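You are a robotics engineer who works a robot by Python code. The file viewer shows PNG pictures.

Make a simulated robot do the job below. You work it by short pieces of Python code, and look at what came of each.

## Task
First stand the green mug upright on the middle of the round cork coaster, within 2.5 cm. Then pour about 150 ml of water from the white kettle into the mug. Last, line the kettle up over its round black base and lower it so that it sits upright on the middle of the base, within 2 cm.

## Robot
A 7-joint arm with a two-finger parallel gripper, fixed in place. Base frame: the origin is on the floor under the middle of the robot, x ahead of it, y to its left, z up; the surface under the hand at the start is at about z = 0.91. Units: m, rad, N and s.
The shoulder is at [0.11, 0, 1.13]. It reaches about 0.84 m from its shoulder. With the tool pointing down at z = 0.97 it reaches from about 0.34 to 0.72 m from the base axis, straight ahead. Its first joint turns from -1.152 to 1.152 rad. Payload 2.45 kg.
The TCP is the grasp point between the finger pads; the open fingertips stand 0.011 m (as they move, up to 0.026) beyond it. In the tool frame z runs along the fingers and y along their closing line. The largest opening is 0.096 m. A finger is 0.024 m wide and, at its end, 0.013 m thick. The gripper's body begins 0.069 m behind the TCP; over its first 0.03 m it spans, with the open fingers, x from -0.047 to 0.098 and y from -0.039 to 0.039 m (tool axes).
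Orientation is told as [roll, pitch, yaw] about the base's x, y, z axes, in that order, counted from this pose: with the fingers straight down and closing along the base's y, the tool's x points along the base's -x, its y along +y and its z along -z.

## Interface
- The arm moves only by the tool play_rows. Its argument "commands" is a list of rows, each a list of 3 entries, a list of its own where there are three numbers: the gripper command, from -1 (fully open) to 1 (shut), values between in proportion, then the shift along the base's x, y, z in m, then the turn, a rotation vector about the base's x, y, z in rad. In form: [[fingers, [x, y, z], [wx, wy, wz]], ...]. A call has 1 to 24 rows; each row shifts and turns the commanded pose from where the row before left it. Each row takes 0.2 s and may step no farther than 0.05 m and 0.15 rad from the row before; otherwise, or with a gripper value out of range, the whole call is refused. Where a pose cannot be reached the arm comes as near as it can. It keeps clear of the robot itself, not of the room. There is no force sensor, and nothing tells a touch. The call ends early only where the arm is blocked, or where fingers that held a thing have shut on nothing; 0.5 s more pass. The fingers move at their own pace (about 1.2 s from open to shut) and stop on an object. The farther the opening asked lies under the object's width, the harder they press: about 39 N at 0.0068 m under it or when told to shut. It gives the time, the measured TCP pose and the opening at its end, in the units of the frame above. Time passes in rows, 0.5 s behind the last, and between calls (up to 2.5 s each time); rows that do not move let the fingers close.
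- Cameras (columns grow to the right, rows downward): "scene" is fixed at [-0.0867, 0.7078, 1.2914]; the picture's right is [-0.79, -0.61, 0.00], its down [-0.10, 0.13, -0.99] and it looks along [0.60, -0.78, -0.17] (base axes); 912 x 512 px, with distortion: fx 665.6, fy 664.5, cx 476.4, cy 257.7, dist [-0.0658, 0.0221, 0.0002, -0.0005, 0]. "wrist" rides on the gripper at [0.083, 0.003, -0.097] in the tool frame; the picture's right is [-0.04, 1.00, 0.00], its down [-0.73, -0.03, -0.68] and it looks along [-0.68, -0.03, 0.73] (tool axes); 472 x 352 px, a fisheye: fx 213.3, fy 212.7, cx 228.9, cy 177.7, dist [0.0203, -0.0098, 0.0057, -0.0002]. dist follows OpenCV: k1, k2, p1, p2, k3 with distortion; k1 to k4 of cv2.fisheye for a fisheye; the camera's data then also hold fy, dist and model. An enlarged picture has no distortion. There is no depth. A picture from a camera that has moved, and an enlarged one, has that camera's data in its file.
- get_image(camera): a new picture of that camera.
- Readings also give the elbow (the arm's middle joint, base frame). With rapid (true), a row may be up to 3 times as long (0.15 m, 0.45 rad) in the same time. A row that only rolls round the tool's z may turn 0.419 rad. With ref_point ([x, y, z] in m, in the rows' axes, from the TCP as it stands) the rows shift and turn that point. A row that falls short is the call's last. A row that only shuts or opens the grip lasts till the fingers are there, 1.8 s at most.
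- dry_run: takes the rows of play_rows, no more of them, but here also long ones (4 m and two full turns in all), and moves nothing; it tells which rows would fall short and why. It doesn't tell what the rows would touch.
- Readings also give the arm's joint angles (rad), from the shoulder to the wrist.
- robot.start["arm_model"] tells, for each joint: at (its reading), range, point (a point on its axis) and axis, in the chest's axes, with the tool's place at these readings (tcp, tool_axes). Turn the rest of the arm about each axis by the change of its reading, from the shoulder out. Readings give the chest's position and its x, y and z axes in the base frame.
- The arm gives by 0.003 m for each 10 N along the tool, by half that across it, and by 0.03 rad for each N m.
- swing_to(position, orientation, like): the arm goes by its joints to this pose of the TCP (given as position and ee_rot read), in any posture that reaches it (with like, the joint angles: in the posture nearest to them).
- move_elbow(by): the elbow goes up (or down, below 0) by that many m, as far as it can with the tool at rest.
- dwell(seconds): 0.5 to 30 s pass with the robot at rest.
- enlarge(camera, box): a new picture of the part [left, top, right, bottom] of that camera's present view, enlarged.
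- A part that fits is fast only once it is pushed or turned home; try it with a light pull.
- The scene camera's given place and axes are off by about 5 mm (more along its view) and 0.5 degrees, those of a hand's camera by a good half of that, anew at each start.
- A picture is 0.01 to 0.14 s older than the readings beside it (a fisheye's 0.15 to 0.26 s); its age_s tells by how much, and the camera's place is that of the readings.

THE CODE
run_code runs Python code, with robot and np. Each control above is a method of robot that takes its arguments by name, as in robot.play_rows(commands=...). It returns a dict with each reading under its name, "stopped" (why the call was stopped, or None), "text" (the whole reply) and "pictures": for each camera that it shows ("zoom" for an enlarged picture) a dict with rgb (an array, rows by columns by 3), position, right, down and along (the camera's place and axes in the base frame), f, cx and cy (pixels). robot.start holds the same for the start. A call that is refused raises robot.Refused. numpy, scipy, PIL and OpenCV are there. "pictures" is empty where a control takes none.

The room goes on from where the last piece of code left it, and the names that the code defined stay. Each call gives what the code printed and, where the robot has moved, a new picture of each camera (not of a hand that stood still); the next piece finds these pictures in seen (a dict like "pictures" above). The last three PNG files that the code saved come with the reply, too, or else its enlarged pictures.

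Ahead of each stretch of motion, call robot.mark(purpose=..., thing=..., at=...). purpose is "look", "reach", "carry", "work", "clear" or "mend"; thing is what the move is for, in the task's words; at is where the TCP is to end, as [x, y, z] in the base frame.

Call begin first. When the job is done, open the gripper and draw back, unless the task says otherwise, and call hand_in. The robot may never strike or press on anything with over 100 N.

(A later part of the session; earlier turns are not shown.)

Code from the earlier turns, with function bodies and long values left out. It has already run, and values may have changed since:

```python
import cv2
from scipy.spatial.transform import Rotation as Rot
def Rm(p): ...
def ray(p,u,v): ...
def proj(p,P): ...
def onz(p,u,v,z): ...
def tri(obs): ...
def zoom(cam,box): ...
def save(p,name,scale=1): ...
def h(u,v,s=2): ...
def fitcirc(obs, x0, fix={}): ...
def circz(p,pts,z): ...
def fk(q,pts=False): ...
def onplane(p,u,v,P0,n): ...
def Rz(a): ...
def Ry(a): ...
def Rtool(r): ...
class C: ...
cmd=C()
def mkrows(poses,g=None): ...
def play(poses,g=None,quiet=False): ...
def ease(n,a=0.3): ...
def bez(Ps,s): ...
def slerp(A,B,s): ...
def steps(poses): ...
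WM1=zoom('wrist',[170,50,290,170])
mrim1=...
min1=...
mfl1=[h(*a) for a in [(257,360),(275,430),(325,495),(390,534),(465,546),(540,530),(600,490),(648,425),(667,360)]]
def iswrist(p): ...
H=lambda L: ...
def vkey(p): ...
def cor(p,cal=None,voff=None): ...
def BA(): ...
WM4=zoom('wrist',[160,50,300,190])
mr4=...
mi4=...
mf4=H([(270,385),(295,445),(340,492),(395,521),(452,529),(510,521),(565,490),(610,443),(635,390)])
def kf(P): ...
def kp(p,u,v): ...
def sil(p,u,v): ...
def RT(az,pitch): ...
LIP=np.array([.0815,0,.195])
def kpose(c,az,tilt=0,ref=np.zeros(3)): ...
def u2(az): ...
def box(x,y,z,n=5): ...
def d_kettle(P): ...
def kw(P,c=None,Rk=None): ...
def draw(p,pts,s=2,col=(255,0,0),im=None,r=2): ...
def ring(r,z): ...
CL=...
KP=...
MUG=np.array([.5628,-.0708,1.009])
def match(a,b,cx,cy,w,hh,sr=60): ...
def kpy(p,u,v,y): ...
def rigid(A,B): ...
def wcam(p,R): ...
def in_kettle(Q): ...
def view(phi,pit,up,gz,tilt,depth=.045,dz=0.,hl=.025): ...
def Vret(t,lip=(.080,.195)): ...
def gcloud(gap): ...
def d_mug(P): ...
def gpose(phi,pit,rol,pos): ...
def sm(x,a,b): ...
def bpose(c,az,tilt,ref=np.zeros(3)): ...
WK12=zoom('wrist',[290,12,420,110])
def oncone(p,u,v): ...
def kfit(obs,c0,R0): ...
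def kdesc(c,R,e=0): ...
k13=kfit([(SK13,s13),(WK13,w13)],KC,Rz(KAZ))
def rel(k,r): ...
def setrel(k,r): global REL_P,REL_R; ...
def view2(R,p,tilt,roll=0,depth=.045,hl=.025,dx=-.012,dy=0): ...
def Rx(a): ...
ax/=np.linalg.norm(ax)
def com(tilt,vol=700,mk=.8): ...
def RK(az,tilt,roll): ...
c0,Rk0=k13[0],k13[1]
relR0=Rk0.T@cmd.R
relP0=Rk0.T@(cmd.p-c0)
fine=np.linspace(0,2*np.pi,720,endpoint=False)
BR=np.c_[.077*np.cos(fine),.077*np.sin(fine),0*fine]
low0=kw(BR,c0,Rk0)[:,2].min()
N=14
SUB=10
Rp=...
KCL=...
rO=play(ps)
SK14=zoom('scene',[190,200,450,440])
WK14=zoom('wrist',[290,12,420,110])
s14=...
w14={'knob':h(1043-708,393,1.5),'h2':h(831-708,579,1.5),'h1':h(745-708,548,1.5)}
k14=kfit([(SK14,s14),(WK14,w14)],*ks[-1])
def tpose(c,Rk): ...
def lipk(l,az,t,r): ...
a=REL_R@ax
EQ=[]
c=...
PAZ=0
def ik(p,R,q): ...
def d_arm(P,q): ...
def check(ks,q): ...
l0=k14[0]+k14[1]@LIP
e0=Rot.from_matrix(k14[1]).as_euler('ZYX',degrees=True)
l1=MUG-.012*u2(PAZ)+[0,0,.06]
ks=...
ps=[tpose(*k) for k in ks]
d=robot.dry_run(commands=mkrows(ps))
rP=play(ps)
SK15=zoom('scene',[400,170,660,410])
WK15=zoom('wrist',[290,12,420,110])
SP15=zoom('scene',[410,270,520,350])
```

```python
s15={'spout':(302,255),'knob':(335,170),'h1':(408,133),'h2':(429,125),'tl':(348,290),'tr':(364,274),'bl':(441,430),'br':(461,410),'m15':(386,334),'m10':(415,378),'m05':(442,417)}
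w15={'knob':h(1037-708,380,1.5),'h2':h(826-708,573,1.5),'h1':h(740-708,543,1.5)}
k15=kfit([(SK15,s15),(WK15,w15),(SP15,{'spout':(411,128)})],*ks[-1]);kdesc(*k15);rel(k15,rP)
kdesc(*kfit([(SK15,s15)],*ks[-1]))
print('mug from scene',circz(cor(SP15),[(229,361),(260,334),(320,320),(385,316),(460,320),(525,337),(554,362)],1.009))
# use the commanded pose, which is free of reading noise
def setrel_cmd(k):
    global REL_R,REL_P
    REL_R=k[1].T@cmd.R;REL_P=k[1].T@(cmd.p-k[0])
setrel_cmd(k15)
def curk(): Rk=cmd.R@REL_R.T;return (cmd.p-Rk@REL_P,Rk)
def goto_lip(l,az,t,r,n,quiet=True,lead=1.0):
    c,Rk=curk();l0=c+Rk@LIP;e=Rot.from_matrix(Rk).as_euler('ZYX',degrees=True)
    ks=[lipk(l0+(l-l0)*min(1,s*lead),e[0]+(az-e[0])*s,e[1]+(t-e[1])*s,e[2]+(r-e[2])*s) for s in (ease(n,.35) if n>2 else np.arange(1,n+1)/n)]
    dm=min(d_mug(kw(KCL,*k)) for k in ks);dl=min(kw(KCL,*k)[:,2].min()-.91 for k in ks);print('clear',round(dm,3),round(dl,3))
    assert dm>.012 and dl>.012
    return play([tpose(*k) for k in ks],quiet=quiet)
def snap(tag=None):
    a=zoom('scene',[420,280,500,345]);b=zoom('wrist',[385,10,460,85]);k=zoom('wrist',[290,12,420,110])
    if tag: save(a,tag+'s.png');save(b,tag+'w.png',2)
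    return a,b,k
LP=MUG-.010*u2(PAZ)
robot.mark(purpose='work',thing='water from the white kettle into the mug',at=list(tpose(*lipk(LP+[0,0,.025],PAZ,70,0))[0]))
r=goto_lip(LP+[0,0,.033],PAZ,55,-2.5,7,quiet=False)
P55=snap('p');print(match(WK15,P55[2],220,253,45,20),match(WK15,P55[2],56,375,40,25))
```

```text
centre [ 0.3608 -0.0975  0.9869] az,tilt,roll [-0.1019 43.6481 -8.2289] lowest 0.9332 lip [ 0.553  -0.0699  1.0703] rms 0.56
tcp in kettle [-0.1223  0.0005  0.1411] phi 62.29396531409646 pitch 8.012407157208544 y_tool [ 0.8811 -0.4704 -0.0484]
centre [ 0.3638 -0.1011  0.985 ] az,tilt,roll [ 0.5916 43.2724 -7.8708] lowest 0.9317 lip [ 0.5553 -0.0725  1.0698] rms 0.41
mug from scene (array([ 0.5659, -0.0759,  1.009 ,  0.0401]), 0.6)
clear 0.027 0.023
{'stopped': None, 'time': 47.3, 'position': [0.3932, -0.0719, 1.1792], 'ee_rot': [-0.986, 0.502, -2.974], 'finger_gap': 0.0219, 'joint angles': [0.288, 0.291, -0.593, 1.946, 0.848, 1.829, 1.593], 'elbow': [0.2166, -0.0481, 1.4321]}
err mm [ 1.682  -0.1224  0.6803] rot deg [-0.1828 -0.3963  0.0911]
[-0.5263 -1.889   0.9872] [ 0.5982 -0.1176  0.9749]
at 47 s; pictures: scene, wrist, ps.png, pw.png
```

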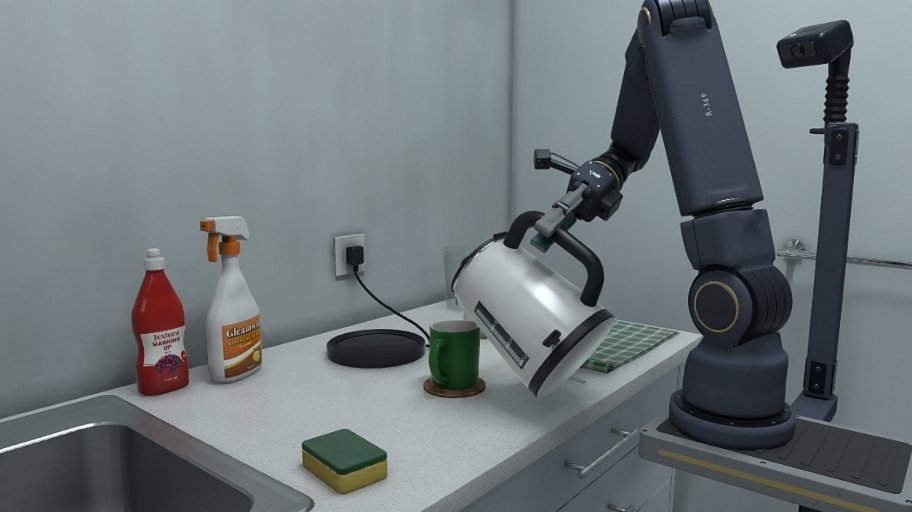

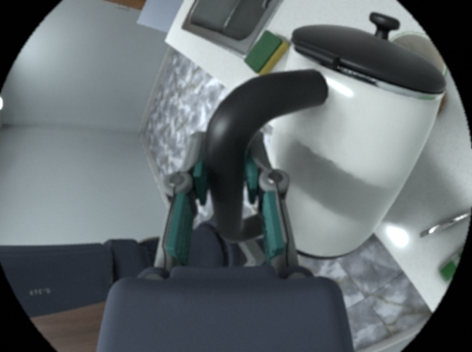

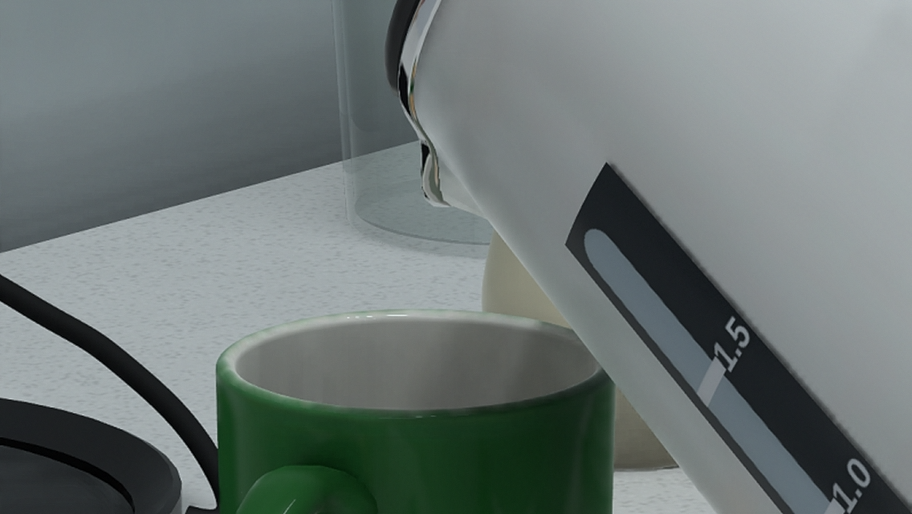

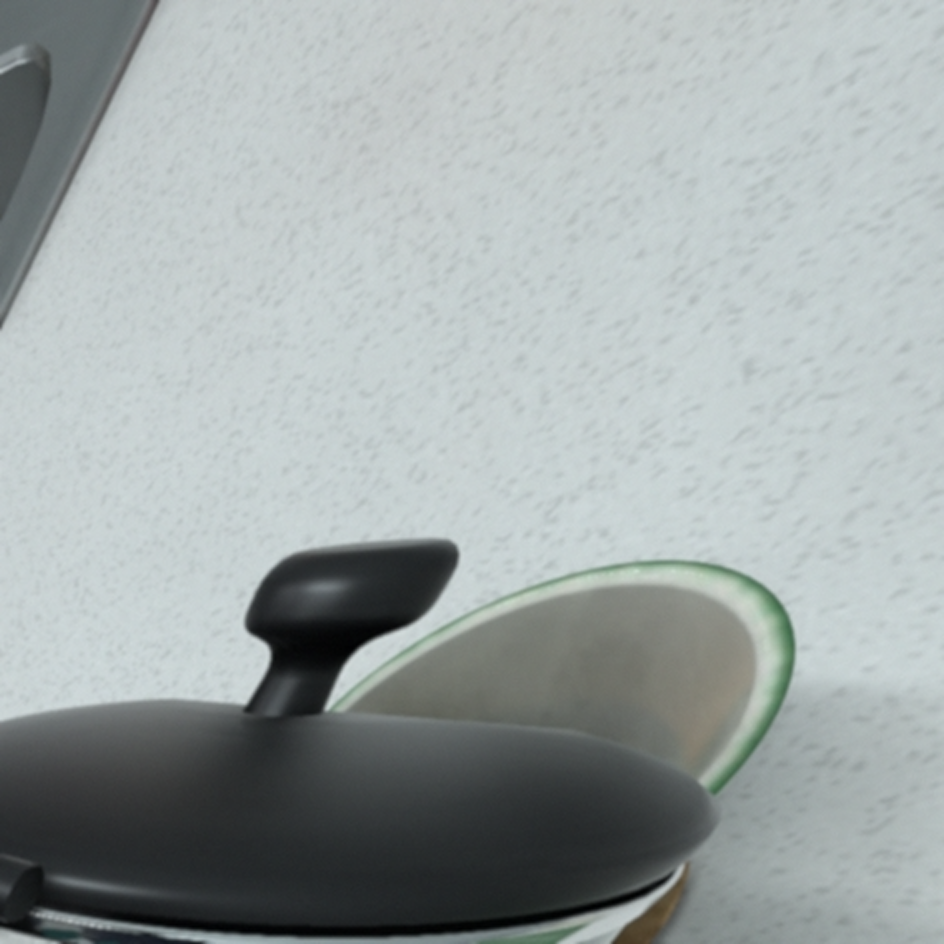

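```python
def gray(p): return cv2.GaussianBlur(np.asarray(p['rgb'],np.float32),(0,0),1.5)
REF=gray(P55[0])
def streamsig(p):
    d=(gray(p)-REF)[265:400,300:480];d-=np.median(d,axis=(0,1));return float(np.percentile(np.abs(d).max(2),99))
HIST=[]
for t in (57.7,60.4,63.2,66.2):
    r=goto_lip(LP+[0,0,.028],PAZ,t,np.interp(t,[55,62],[-2.5,0]),2)
    P=snap();sg=streamsig(P[0]);HIST.append((t,r['time'],P));print(t,r['time'],r['finger_gap'],sg,match(WK15,P[2],220,253,45,20))
    if sg>7 or r['stopped']: break
save(P[0],'ps.png');save(P[1],'pw.png',2)
```

```text
clear 0.024 0.025
57.7 48.3 0.0219 5.183588027954102 [-0.1983 -2.8293  0.9739]
clear 0.025 0.03
60.4 49.3 0.0219 14.944169044494629 [-0.5614 -2.8574  0.9528]
at 49 s; pictures: scene, wrist, ps.png, pw.png
```

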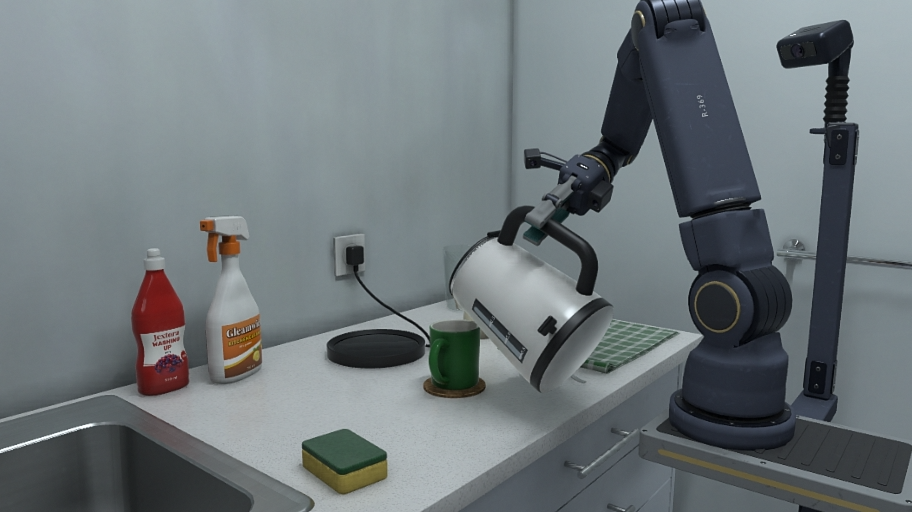

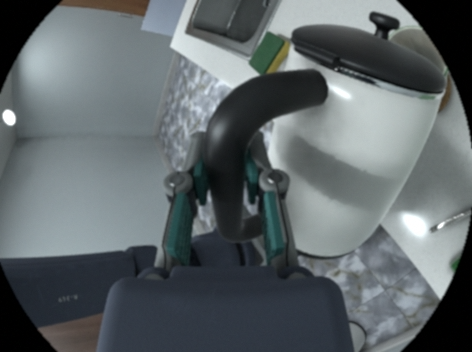

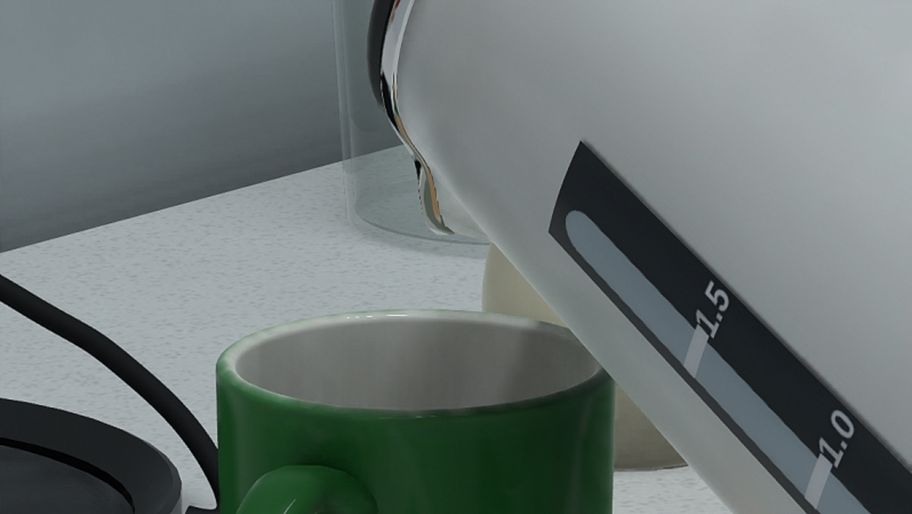

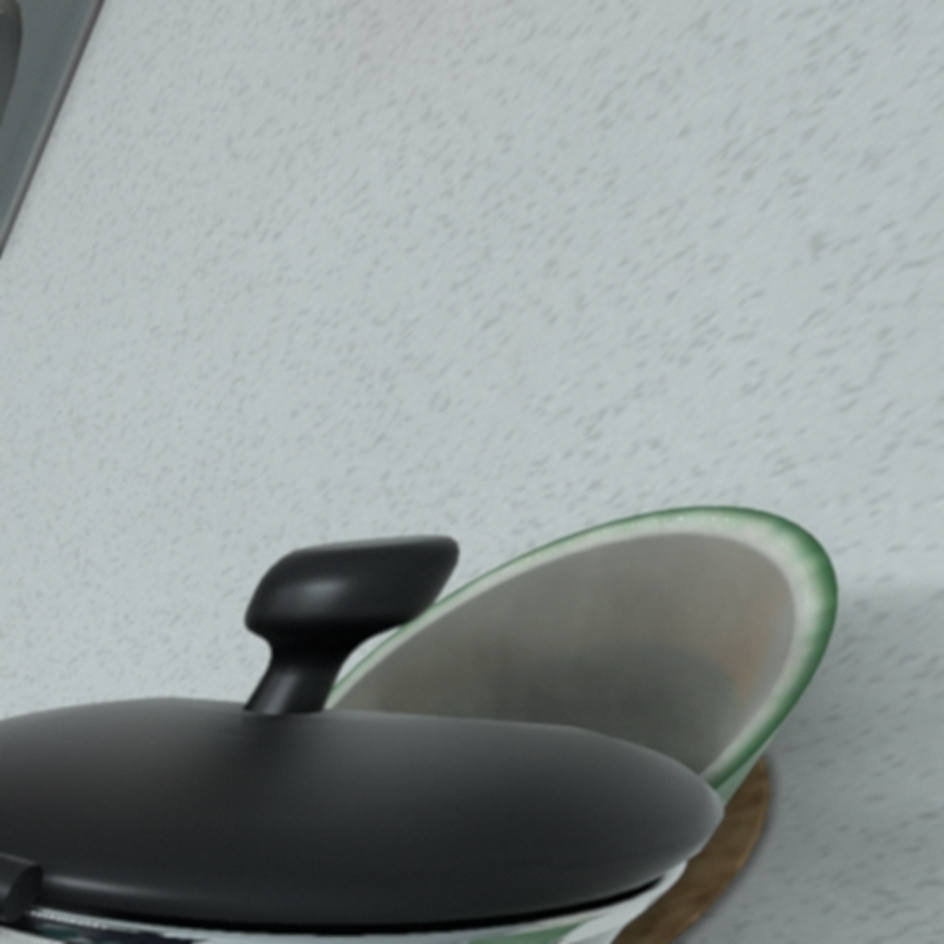

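```python
def enh(p,s=2,crop=None,lo=None,hi=None):
    im=np.asarray(p['rgb'],np.float32)
    im=np.clip((im-(lo or 50))/((hi or 150)-(lo or 50))*255,0,255).astype(np.uint8)
    return cv2.resize(im,None,fx=s,fy=s,interpolation=cv2.INTER_CUBIC)
RI=lambda d:.0355-.0018*d/.088
def rings(p,im,s=2):
    for d,col in ((0,(255,0,0)),(.047,(0,0,255)),(.088,(255,255,0))):
        draw(p,ring(RI(d),-d)+MUG,s,col,im,1)
    return im
now=snap()
L=[rings(p,enh(p))[450:850,280:900] for p in (P55[1],HIST[0][2][1],HIST[1][2][1],now[1])]
save(np.vstack([np.hstack(L[:2]),np.hstack(L[2:])]),'a.png');save(enh(now[0],1,lo=80,hi=190),'b.png')
for d in (.075,.065,.055,.05,.047,.044,.04): print(d,round(np.pi*((RI(d)+RI(.088))/2)**2*(.088-d)*1e6))
```

```text
0.075 47
0.065 83
0.055 120
0.05 139
0.047 150
0.044 161
0.04 176
at 50 s; pictures: a.png, b.png
```

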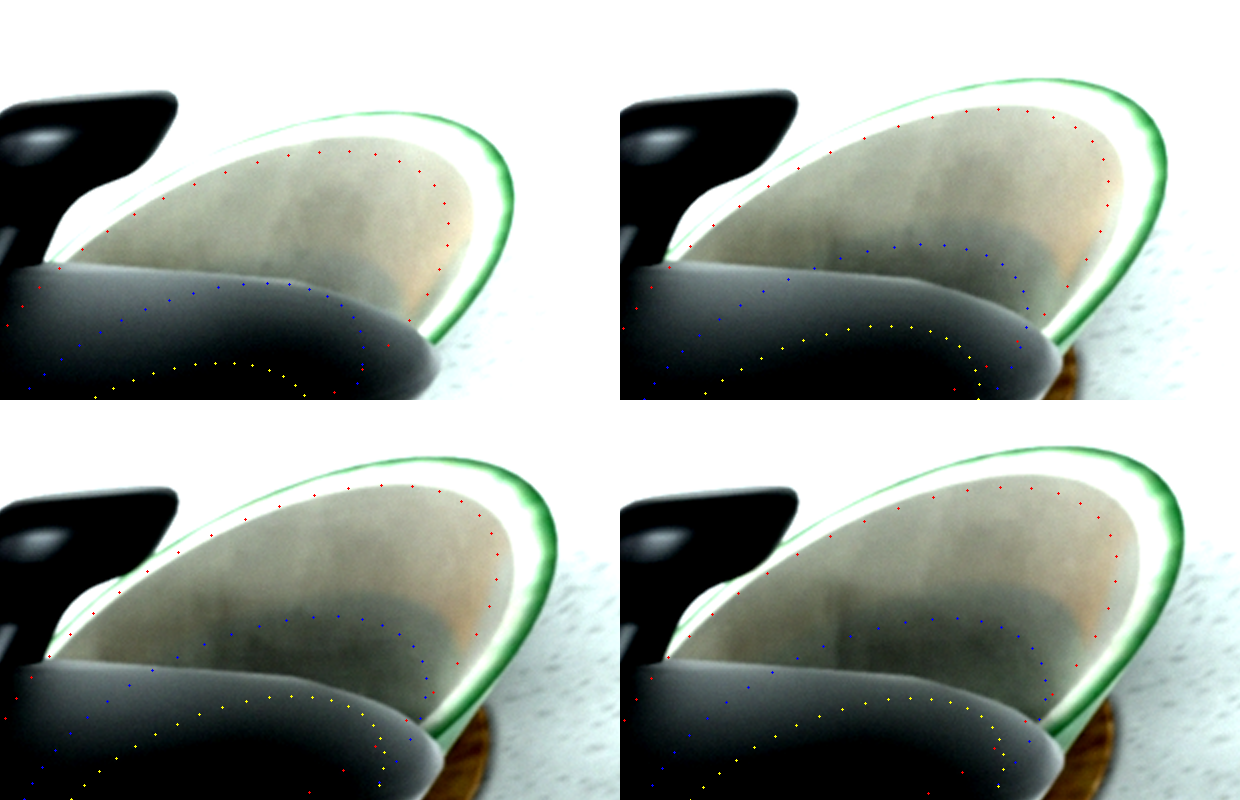

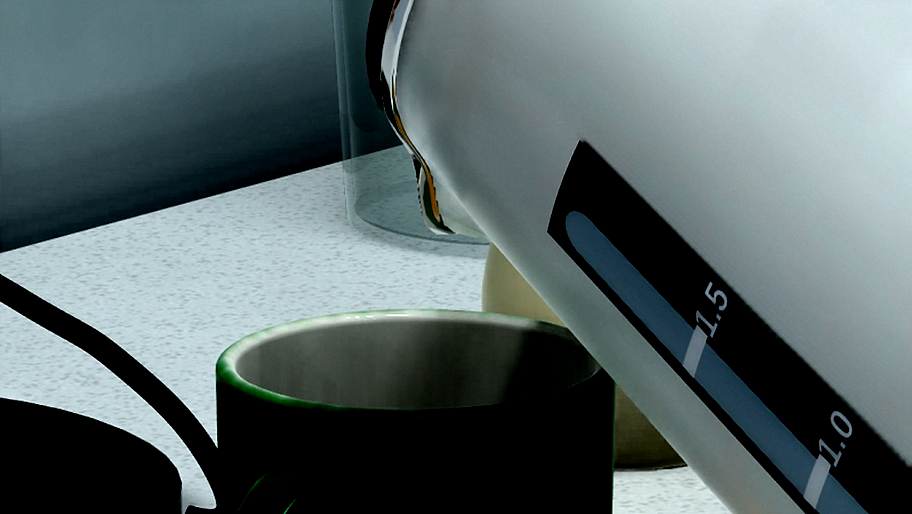

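```python
REF=gray(now[0])
def streamsig(p):
    d=(gray(p)-REF)[255:305,300:478];d-=np.median(d,axis=(0,1));return float(np.percentile(np.abs(d).max(2),99))
for t in (63.2,66.2,69.4):
    r=goto_lip(LP+[0,0,.028],PAZ,t,0,2)
    P=snap();sg=streamsig(P[0]);HIST.append((t,r['time'],P));print(t,r['time'],r['finger_gap'],sg,match(WK15,P[2],220,253,45,20))
    if sg>7 or r['stopped']: break
save(P[0],'ps.png');save(rings(P[1],enh(P[1],lo=30,hi=190)),'pw.png')
```

```text
clear 0.026 0.038
63.2 50.8 0.0219 0.9958957433700562 [-0.3053 -3.9341  0.939 ]
clear 0.028 0.047
66.2 51.8 0.0219 1.3836405277252197 [-0.6639 -3.9836  0.9244]
clear 0.028 0.056
69.4 52.6 0.0219 1.4586248397827148 [-0.1394 -4.7817  0.8807]
at 53 s; pictures: scene, wrist, ps.png, pw.png
```

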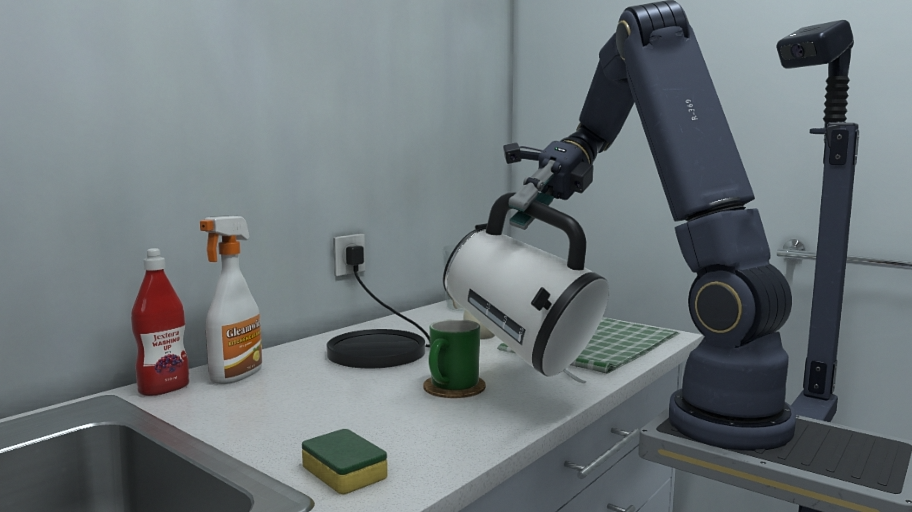

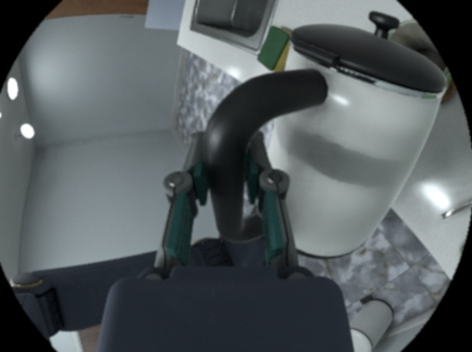

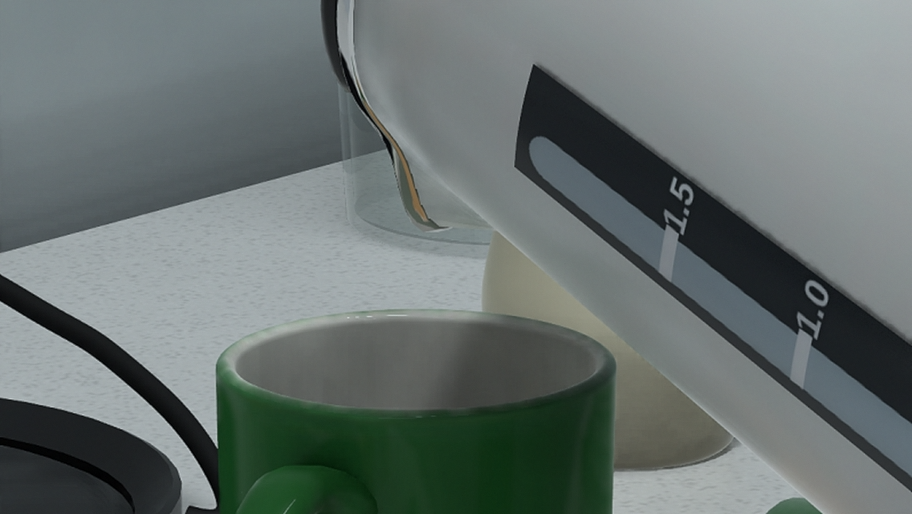

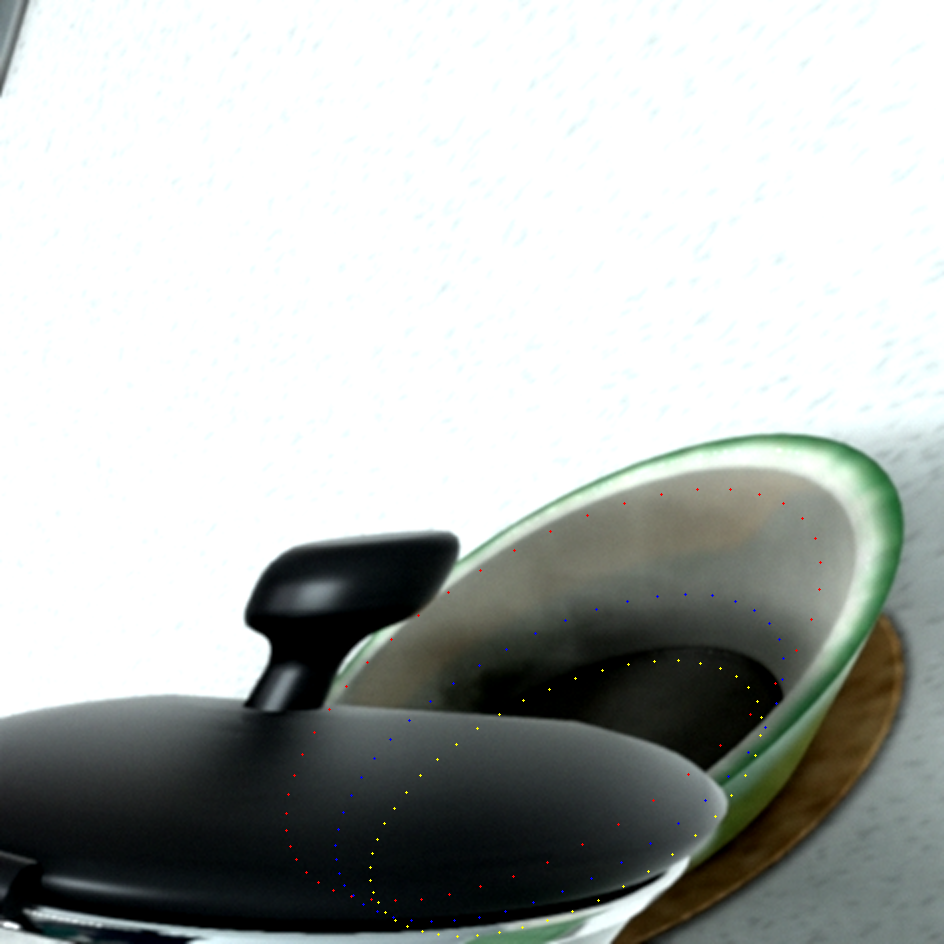

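```python
print(r['joint angles'])
EMPTY=snap()
print(robot.dry_run(commands=mkrows([tpose(*lipk(LP+[0,0,.028],PAZ,t,0)) for t in range(72,96,3)]))['text'])
for t in (72.4,75.4,78.6):
    r=goto_lip(LP+[0,0,.028],PAZ,t,0,2)
    P=snap();sg=streamsig(P[0]);HIST.append((t,r['time'],P));print(t,r['time'],r['finger_gap'],sg,match(WK15,P[2],220,253,45,20),r['joint angles'])
    if sg>4 or r['stopped']: break
save(P[0],'ps.png');save(rings(P[1],enh(P[1],lo=10,hi=190)),'pw.png')
```

```text
[0.237, 0.375, -0.576, 1.723, 0.899, 1.955, 1.972]
every row is in reach
clear 0.028 0.066
72.4 54.3 0.0219 1.56644868850708 [-0.3126 -5.2153  0.8268] [0.276, 0.389, -0.511, 1.662, 0.895, 1.967, 2.072]
clear 0.028 0.076
75.4 55.2 0.0219 73.32874298095703 [-0.1371 -5.783   0.788 ] [0.323, 0.412, -0.435, 1.593, 0.895, 1.99, 2.166]
at 55 s; pictures: scene, wrist, ps.png, pw.png
```

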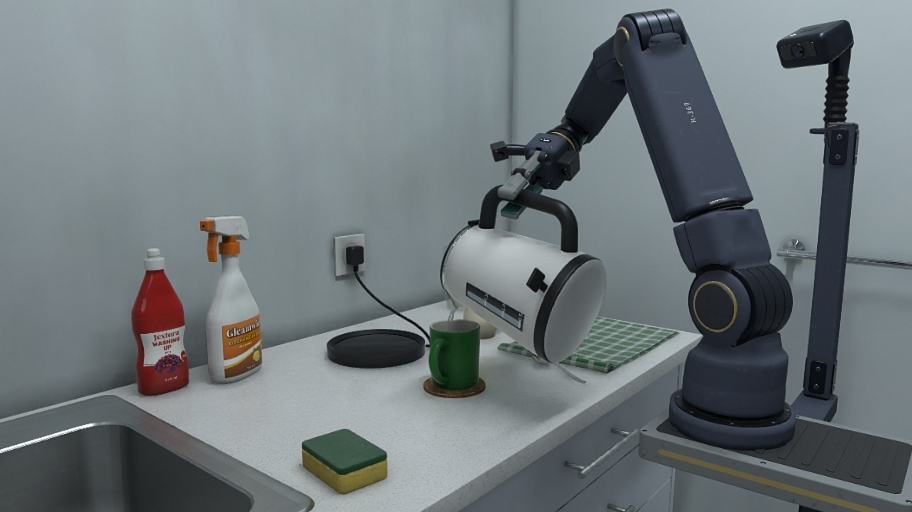

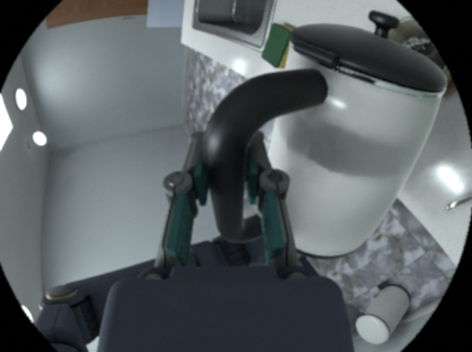

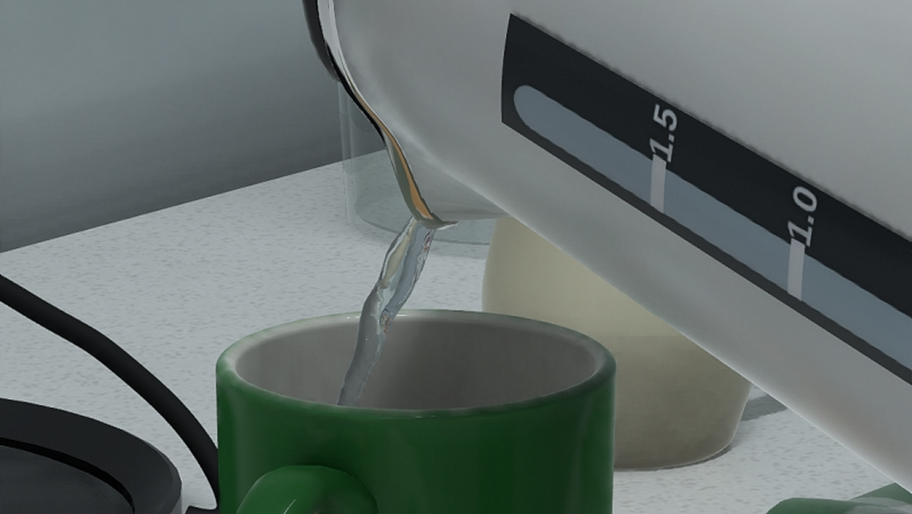

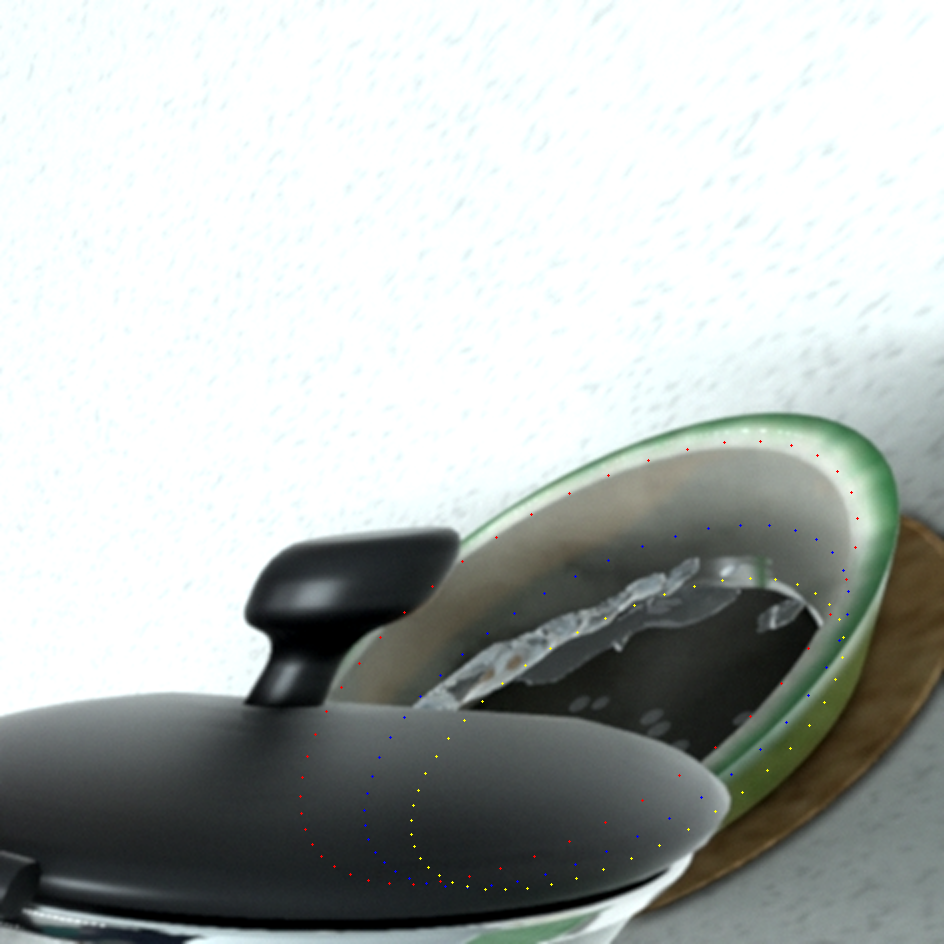

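```python
def snap():
    a=zoom('scene',[420,280,500,345]);b=zoom('wrist',[395,22,440,62]);k=zoom('wrist',[290,12,420,110])
    return a,b,k
P=snap();HIST.append((75.4,None,P))
save(P[0],'ps.png');save(rings(P[1],enh(P[1],lo=10,hi=190)),'pw.png')
```

```text
at 58 s; pictures: ps.png, pw.png
```

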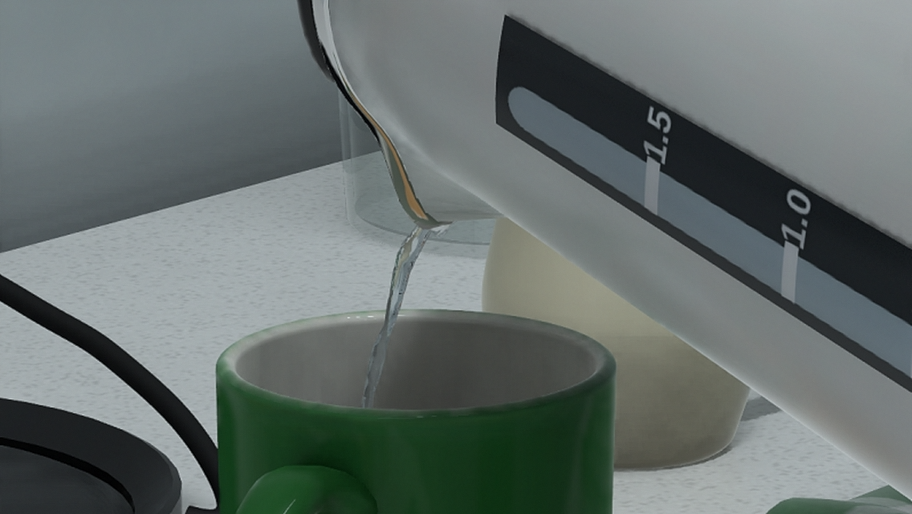

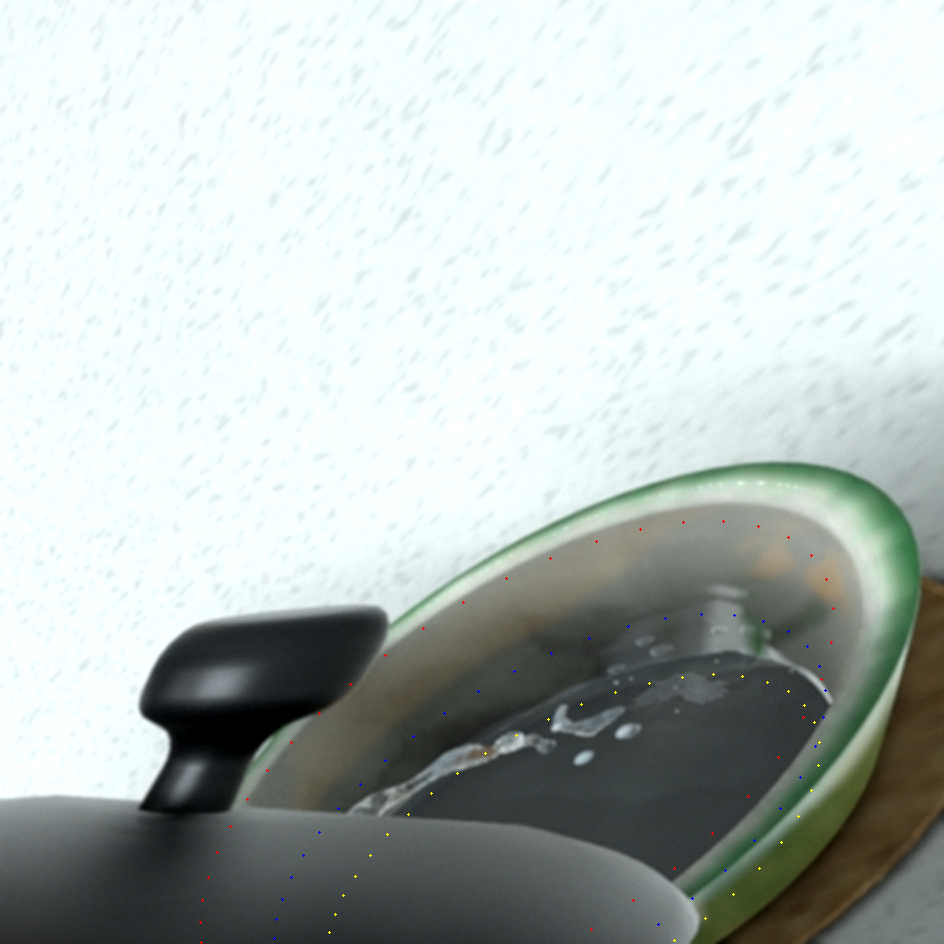

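```python
from scipy.ndimage import map_coordinates, gaussian_filter
def fitrim(p):
    # shift the mug's centre so that the ring lies on the rim's inner edge (bright outside, darker inside)
    q=cor(p);g=gaussian_filter(np.asarray(p['rgb'],float).mean(2),.8)
    ang=np.radians(np.linspace(-45,75,50));dirs=np.c_[np.cos(ang),np.sin(ang),0*ang];best=(-1e9,0,0)
    for dx in np.arange(-.012,.0121,.0002):
        for dy in np.arange(-.012,.0121,.0004):
            c=MUG+[dx,dy,0];a=proj(q,c+dirs*.0363);b=proj(q,c+dirs*.0347)
            s=np.minimum(map_coordinates(g,a[:,::-1].T,order=1,mode='nearest')-map_coordinates(g,b[:,::-1].T,order=1,mode='nearest'),45)
            e=proj(q,c+dirs*.0385);e=map_coordinates(np.asarray(p['rgb'][...,1],float)-p['rgb'][...,0],e[:,::-1].T,order=1,mode='nearest') if s.mean()>best[0]-15 else 0
            sc=s.mean()+np.mean(np.minimum(e,15))
            if sc>best[0]: best=(sc,dx,dy)
    return MUG+[best[1],best[2],0]
def unwrap(p,c,a0=-30,a1=80):
    q=cor(p);ang=np.radians(np.arange(a1,a0,-.25));ds=np.arange(0,.1,.0002)
    P=np.stack([RI(ds)[:,None]*np.cos(ang),RI(ds)[:,None]*np.sin(ang),-ds[:,None]+0*ang],-1)+c
    uv=proj(q,P.reshape(-1,3)).reshape(len(ds),len(ang),2).astype(np.float32)
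    im=cv2.remap(np.asarray(p['rgb'],np.uint8),uv[...,0],uv[...,1],cv2.INTER_CUBIC).astype(float)
    im=np.clip((im-15)/130*255,0,255).astype(np.uint8).copy()
    for d in range(10,100,10):
        cv2.line(im,(0,d*5),(12,d*5),(255,255,0),1);cv2.line(im,(215,d*5),(221,d*5),(255,255,0),1);cv2.putText(im,str(d),(14,d*5+4),0,.4,(255,255,0))
    return im
P2=snap();HIST.append((75.4,None,P2))
L=[]
for p in (EMPTY[1],P[1],P2[1]):
    c=fitrim(p);print(c-MUG);L.append(unwrap(p,c))
save(np.hstack(L),'u.png');save(P2[0],'ps.png');save(draw(P2[1],np.vstack([ring(.0355,0),ring(.0337,-.088)])+c,2,im=enh(P2[1],lo=10,hi=190),r=1),'pw.png')
```

```text
[ 0.0016 -0.0012  0.    ]
[ 0.0018 -0.0004  0.    ]
[ 0.0018 -0.0004  0.    ]
at 60 s; pictures: u.png, ps.png, pw.png
```

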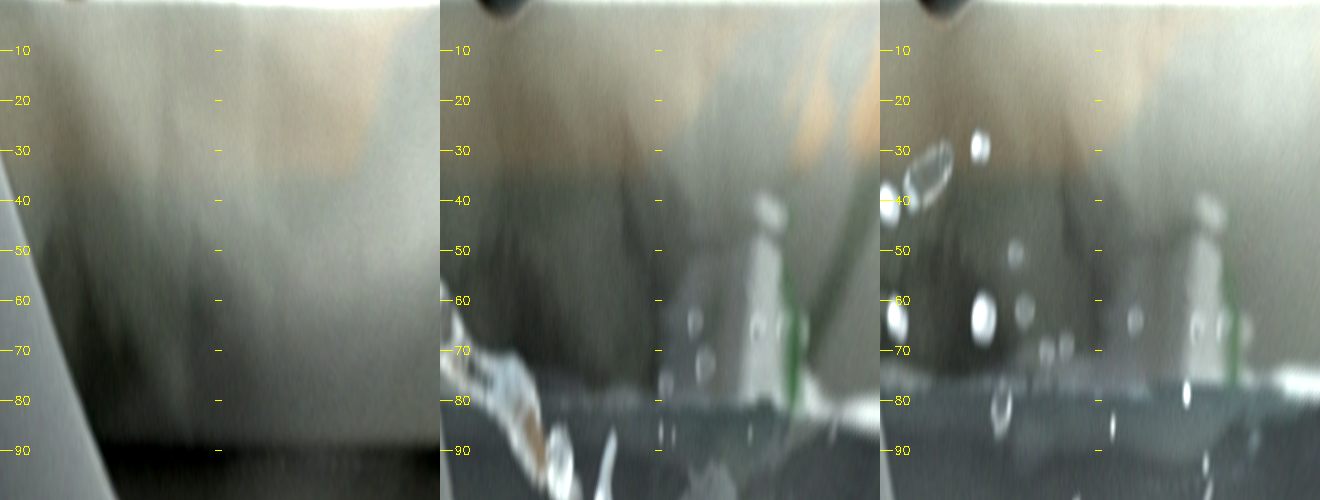

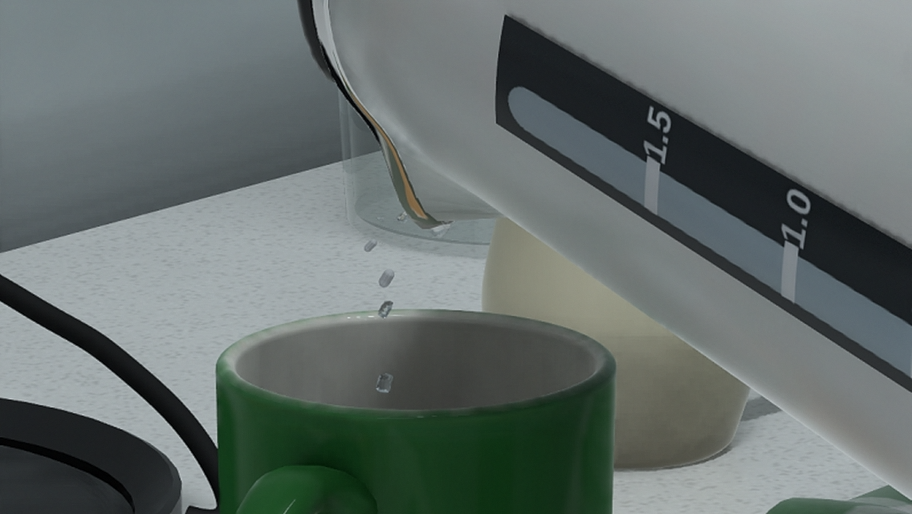

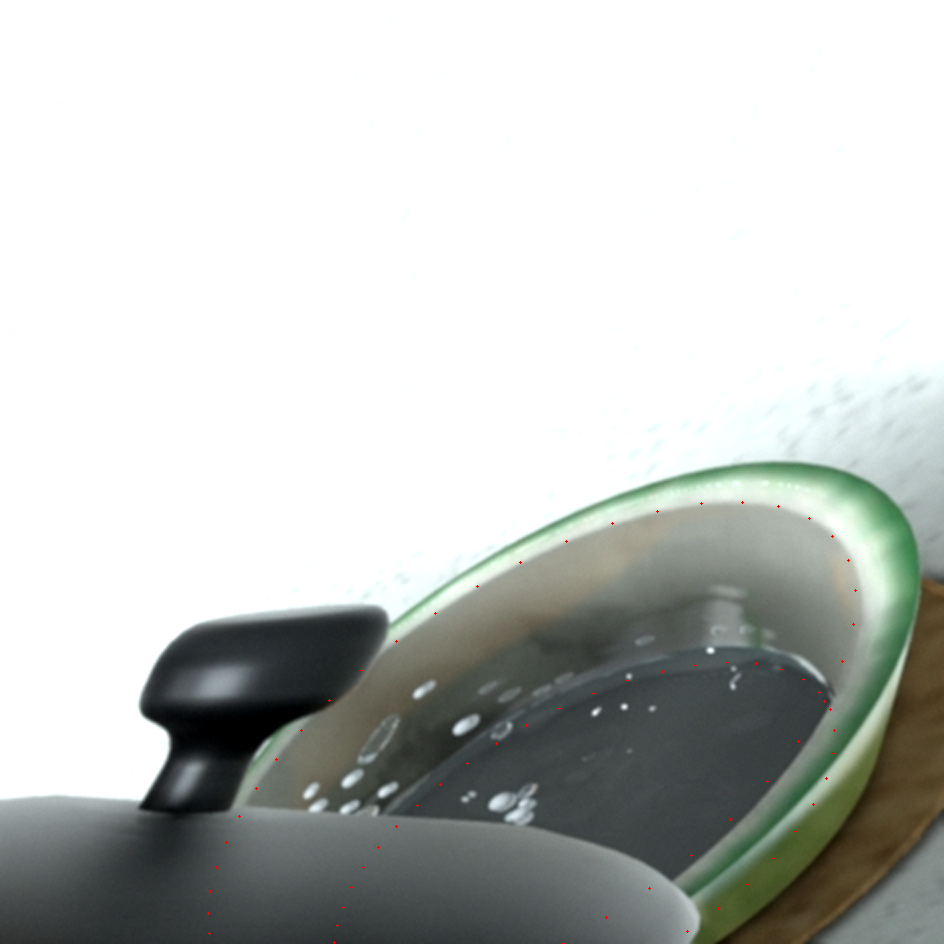

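```python
r=goto_lip(LP-.003*u2(PAZ)+[0,0,.026],PAZ,78.1,0,6,quiet=False)
P3=snap();HIST.append((78.1,r['time'],P3))
r=robot.dwell(seconds=1.5);P4=snap();print(r['time'])
L=[]
for p in (P3[1],P4[1]):
    c=fitrim(p);print(c-MUG);L.append(unwrap(p,c))
save(np.hstack(L),'u.png');save(np.hstack([P3[0]['rgb'][:,200:650],P4[0]['rgb'][:,200:650]]),'ps.png');save(draw(P4[1],np.vstack([ring(.0355,0),ring(RI(.048),-.048)])+c,2,im=enh(P4[1],lo=10,hi=190),r=1),'pw.png')
```

```text
clear 0.026 0.081
{'stopped': None, 'time': 64.4, 'position': [0.4567, -0.0702, 1.2251], 'ee_rot': [-1.064, 0.102, -3.036], 'finger_gap': 0.0219, 'joint angles': [0.374, 0.426, -0.353, 1.552, 0.883, 1.991, 2.238], 'elbow': [0.2525, -0.0659, 1.4124]}
err mm [ 1.6805 -0.7705  1.2476] rot deg [ 0.0148 -0.2135  0.2661]
66.0
[ 0.0014 -0.0004  0.    ]
[ 0.0016 -0.      0.    ]
at 66 s; pictures: scene, wrist, u.png, ps.png, pw.png
```

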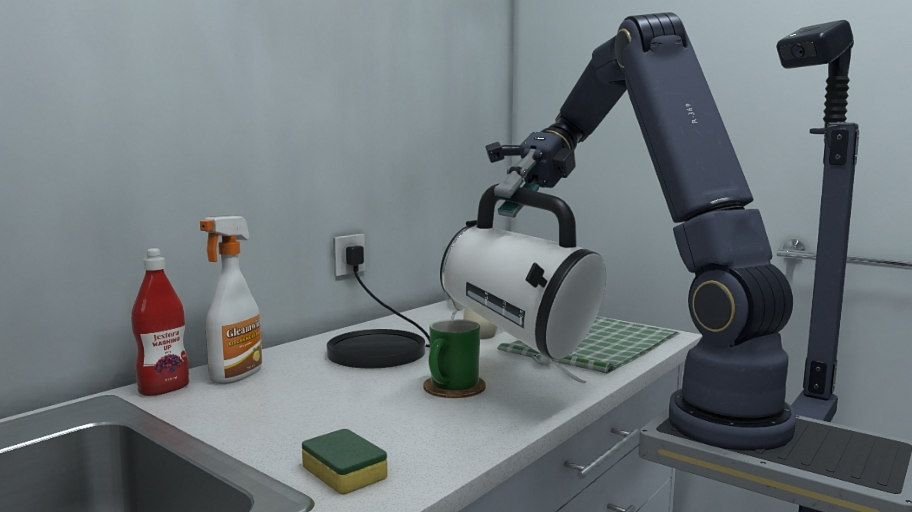

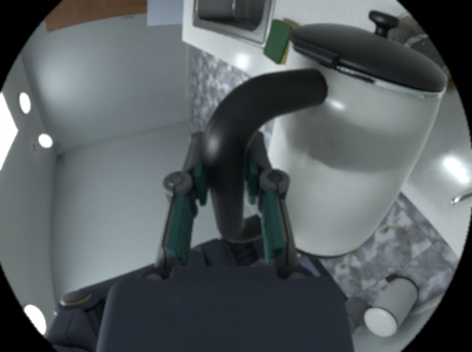

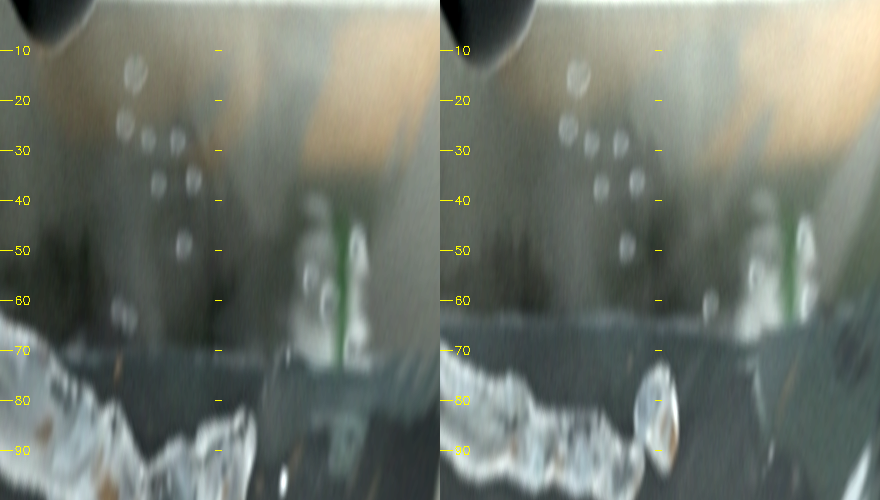

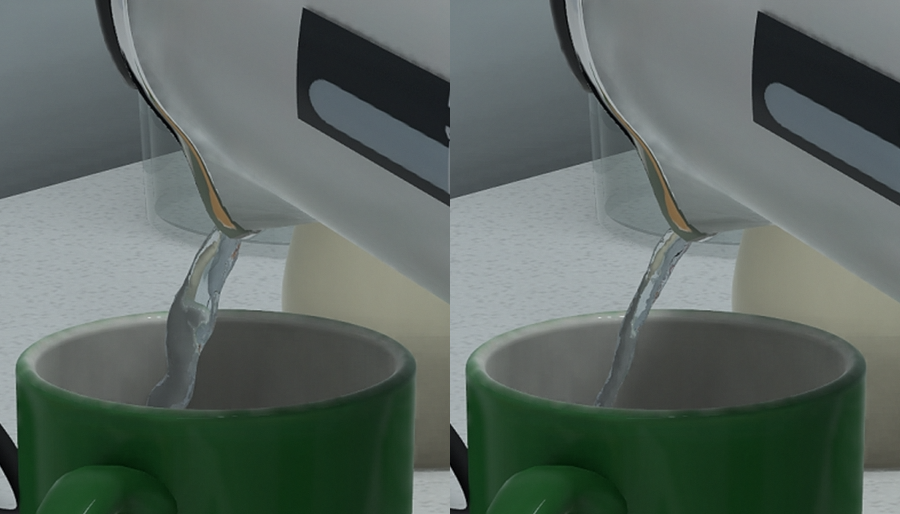

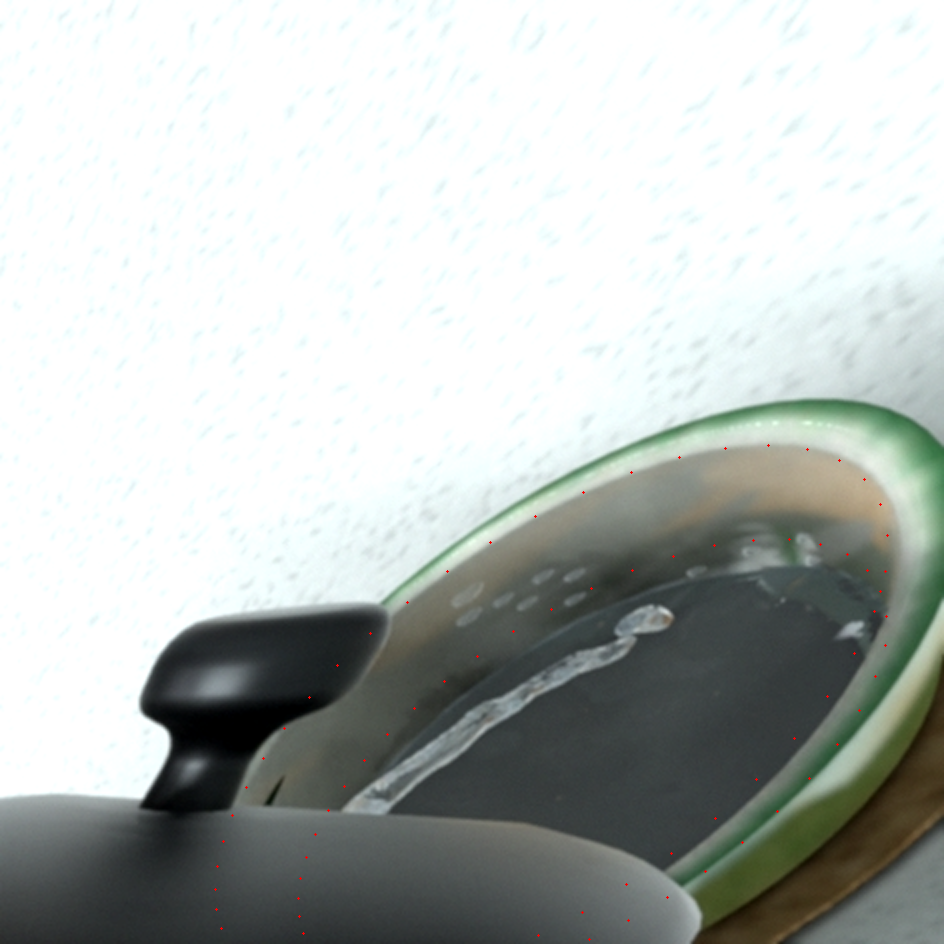

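```python
def show(Ps):
    L=[]
    for P in Ps:
        c=fitrim(P[1]);print(c-MUG);L.append(unwrap(P[1],c))
    save(np.hstack(L),'u.png');save(np.hstack([P[0]['rgb'][:,200:650] for P in Ps]),'ps.png');save(draw(P[1],np.vstack([ring(.0355,0),ring(RI(.048),-.048)])+c,2,im=enh(P[1],lo=10,hi=190),r=1),'pw.png')
P5=snap();show([P5])
# mug volume from the close views taken earlier
for p,rim,inn,fl in ((WM4,mr4,mi4,mf4),(WM1,mrim1,min1,mfl1)):
    q=cor(p);zr=min(np.arange(.995,1.012,.0002),key=lambda z:abs(circz(q,rim,z)[0][3]-.0398));ci=circz(q,inn,zr)[0]
    zf=min(np.arange(.9,.93,.0005),key=lambda z:np.linalg.norm(circz(q,fl,z)[0][:2]-ci[:2]));print(zr,ci,circz(q,fl,zf)[0])
```

```text
[ 0.0018 -0.0004  0.    ]
1.0037999999999991 [0.4432 0.0414 1.0038 0.0358] [0.4433 0.0415 0.9175 0.0337]
1.0031999999999992 [0.418  0.0748 1.0032 0.036 ] [0.4181 0.0748 0.917  0.0338]
at 69 s; pictures: u.png, ps.png, pw.png
```

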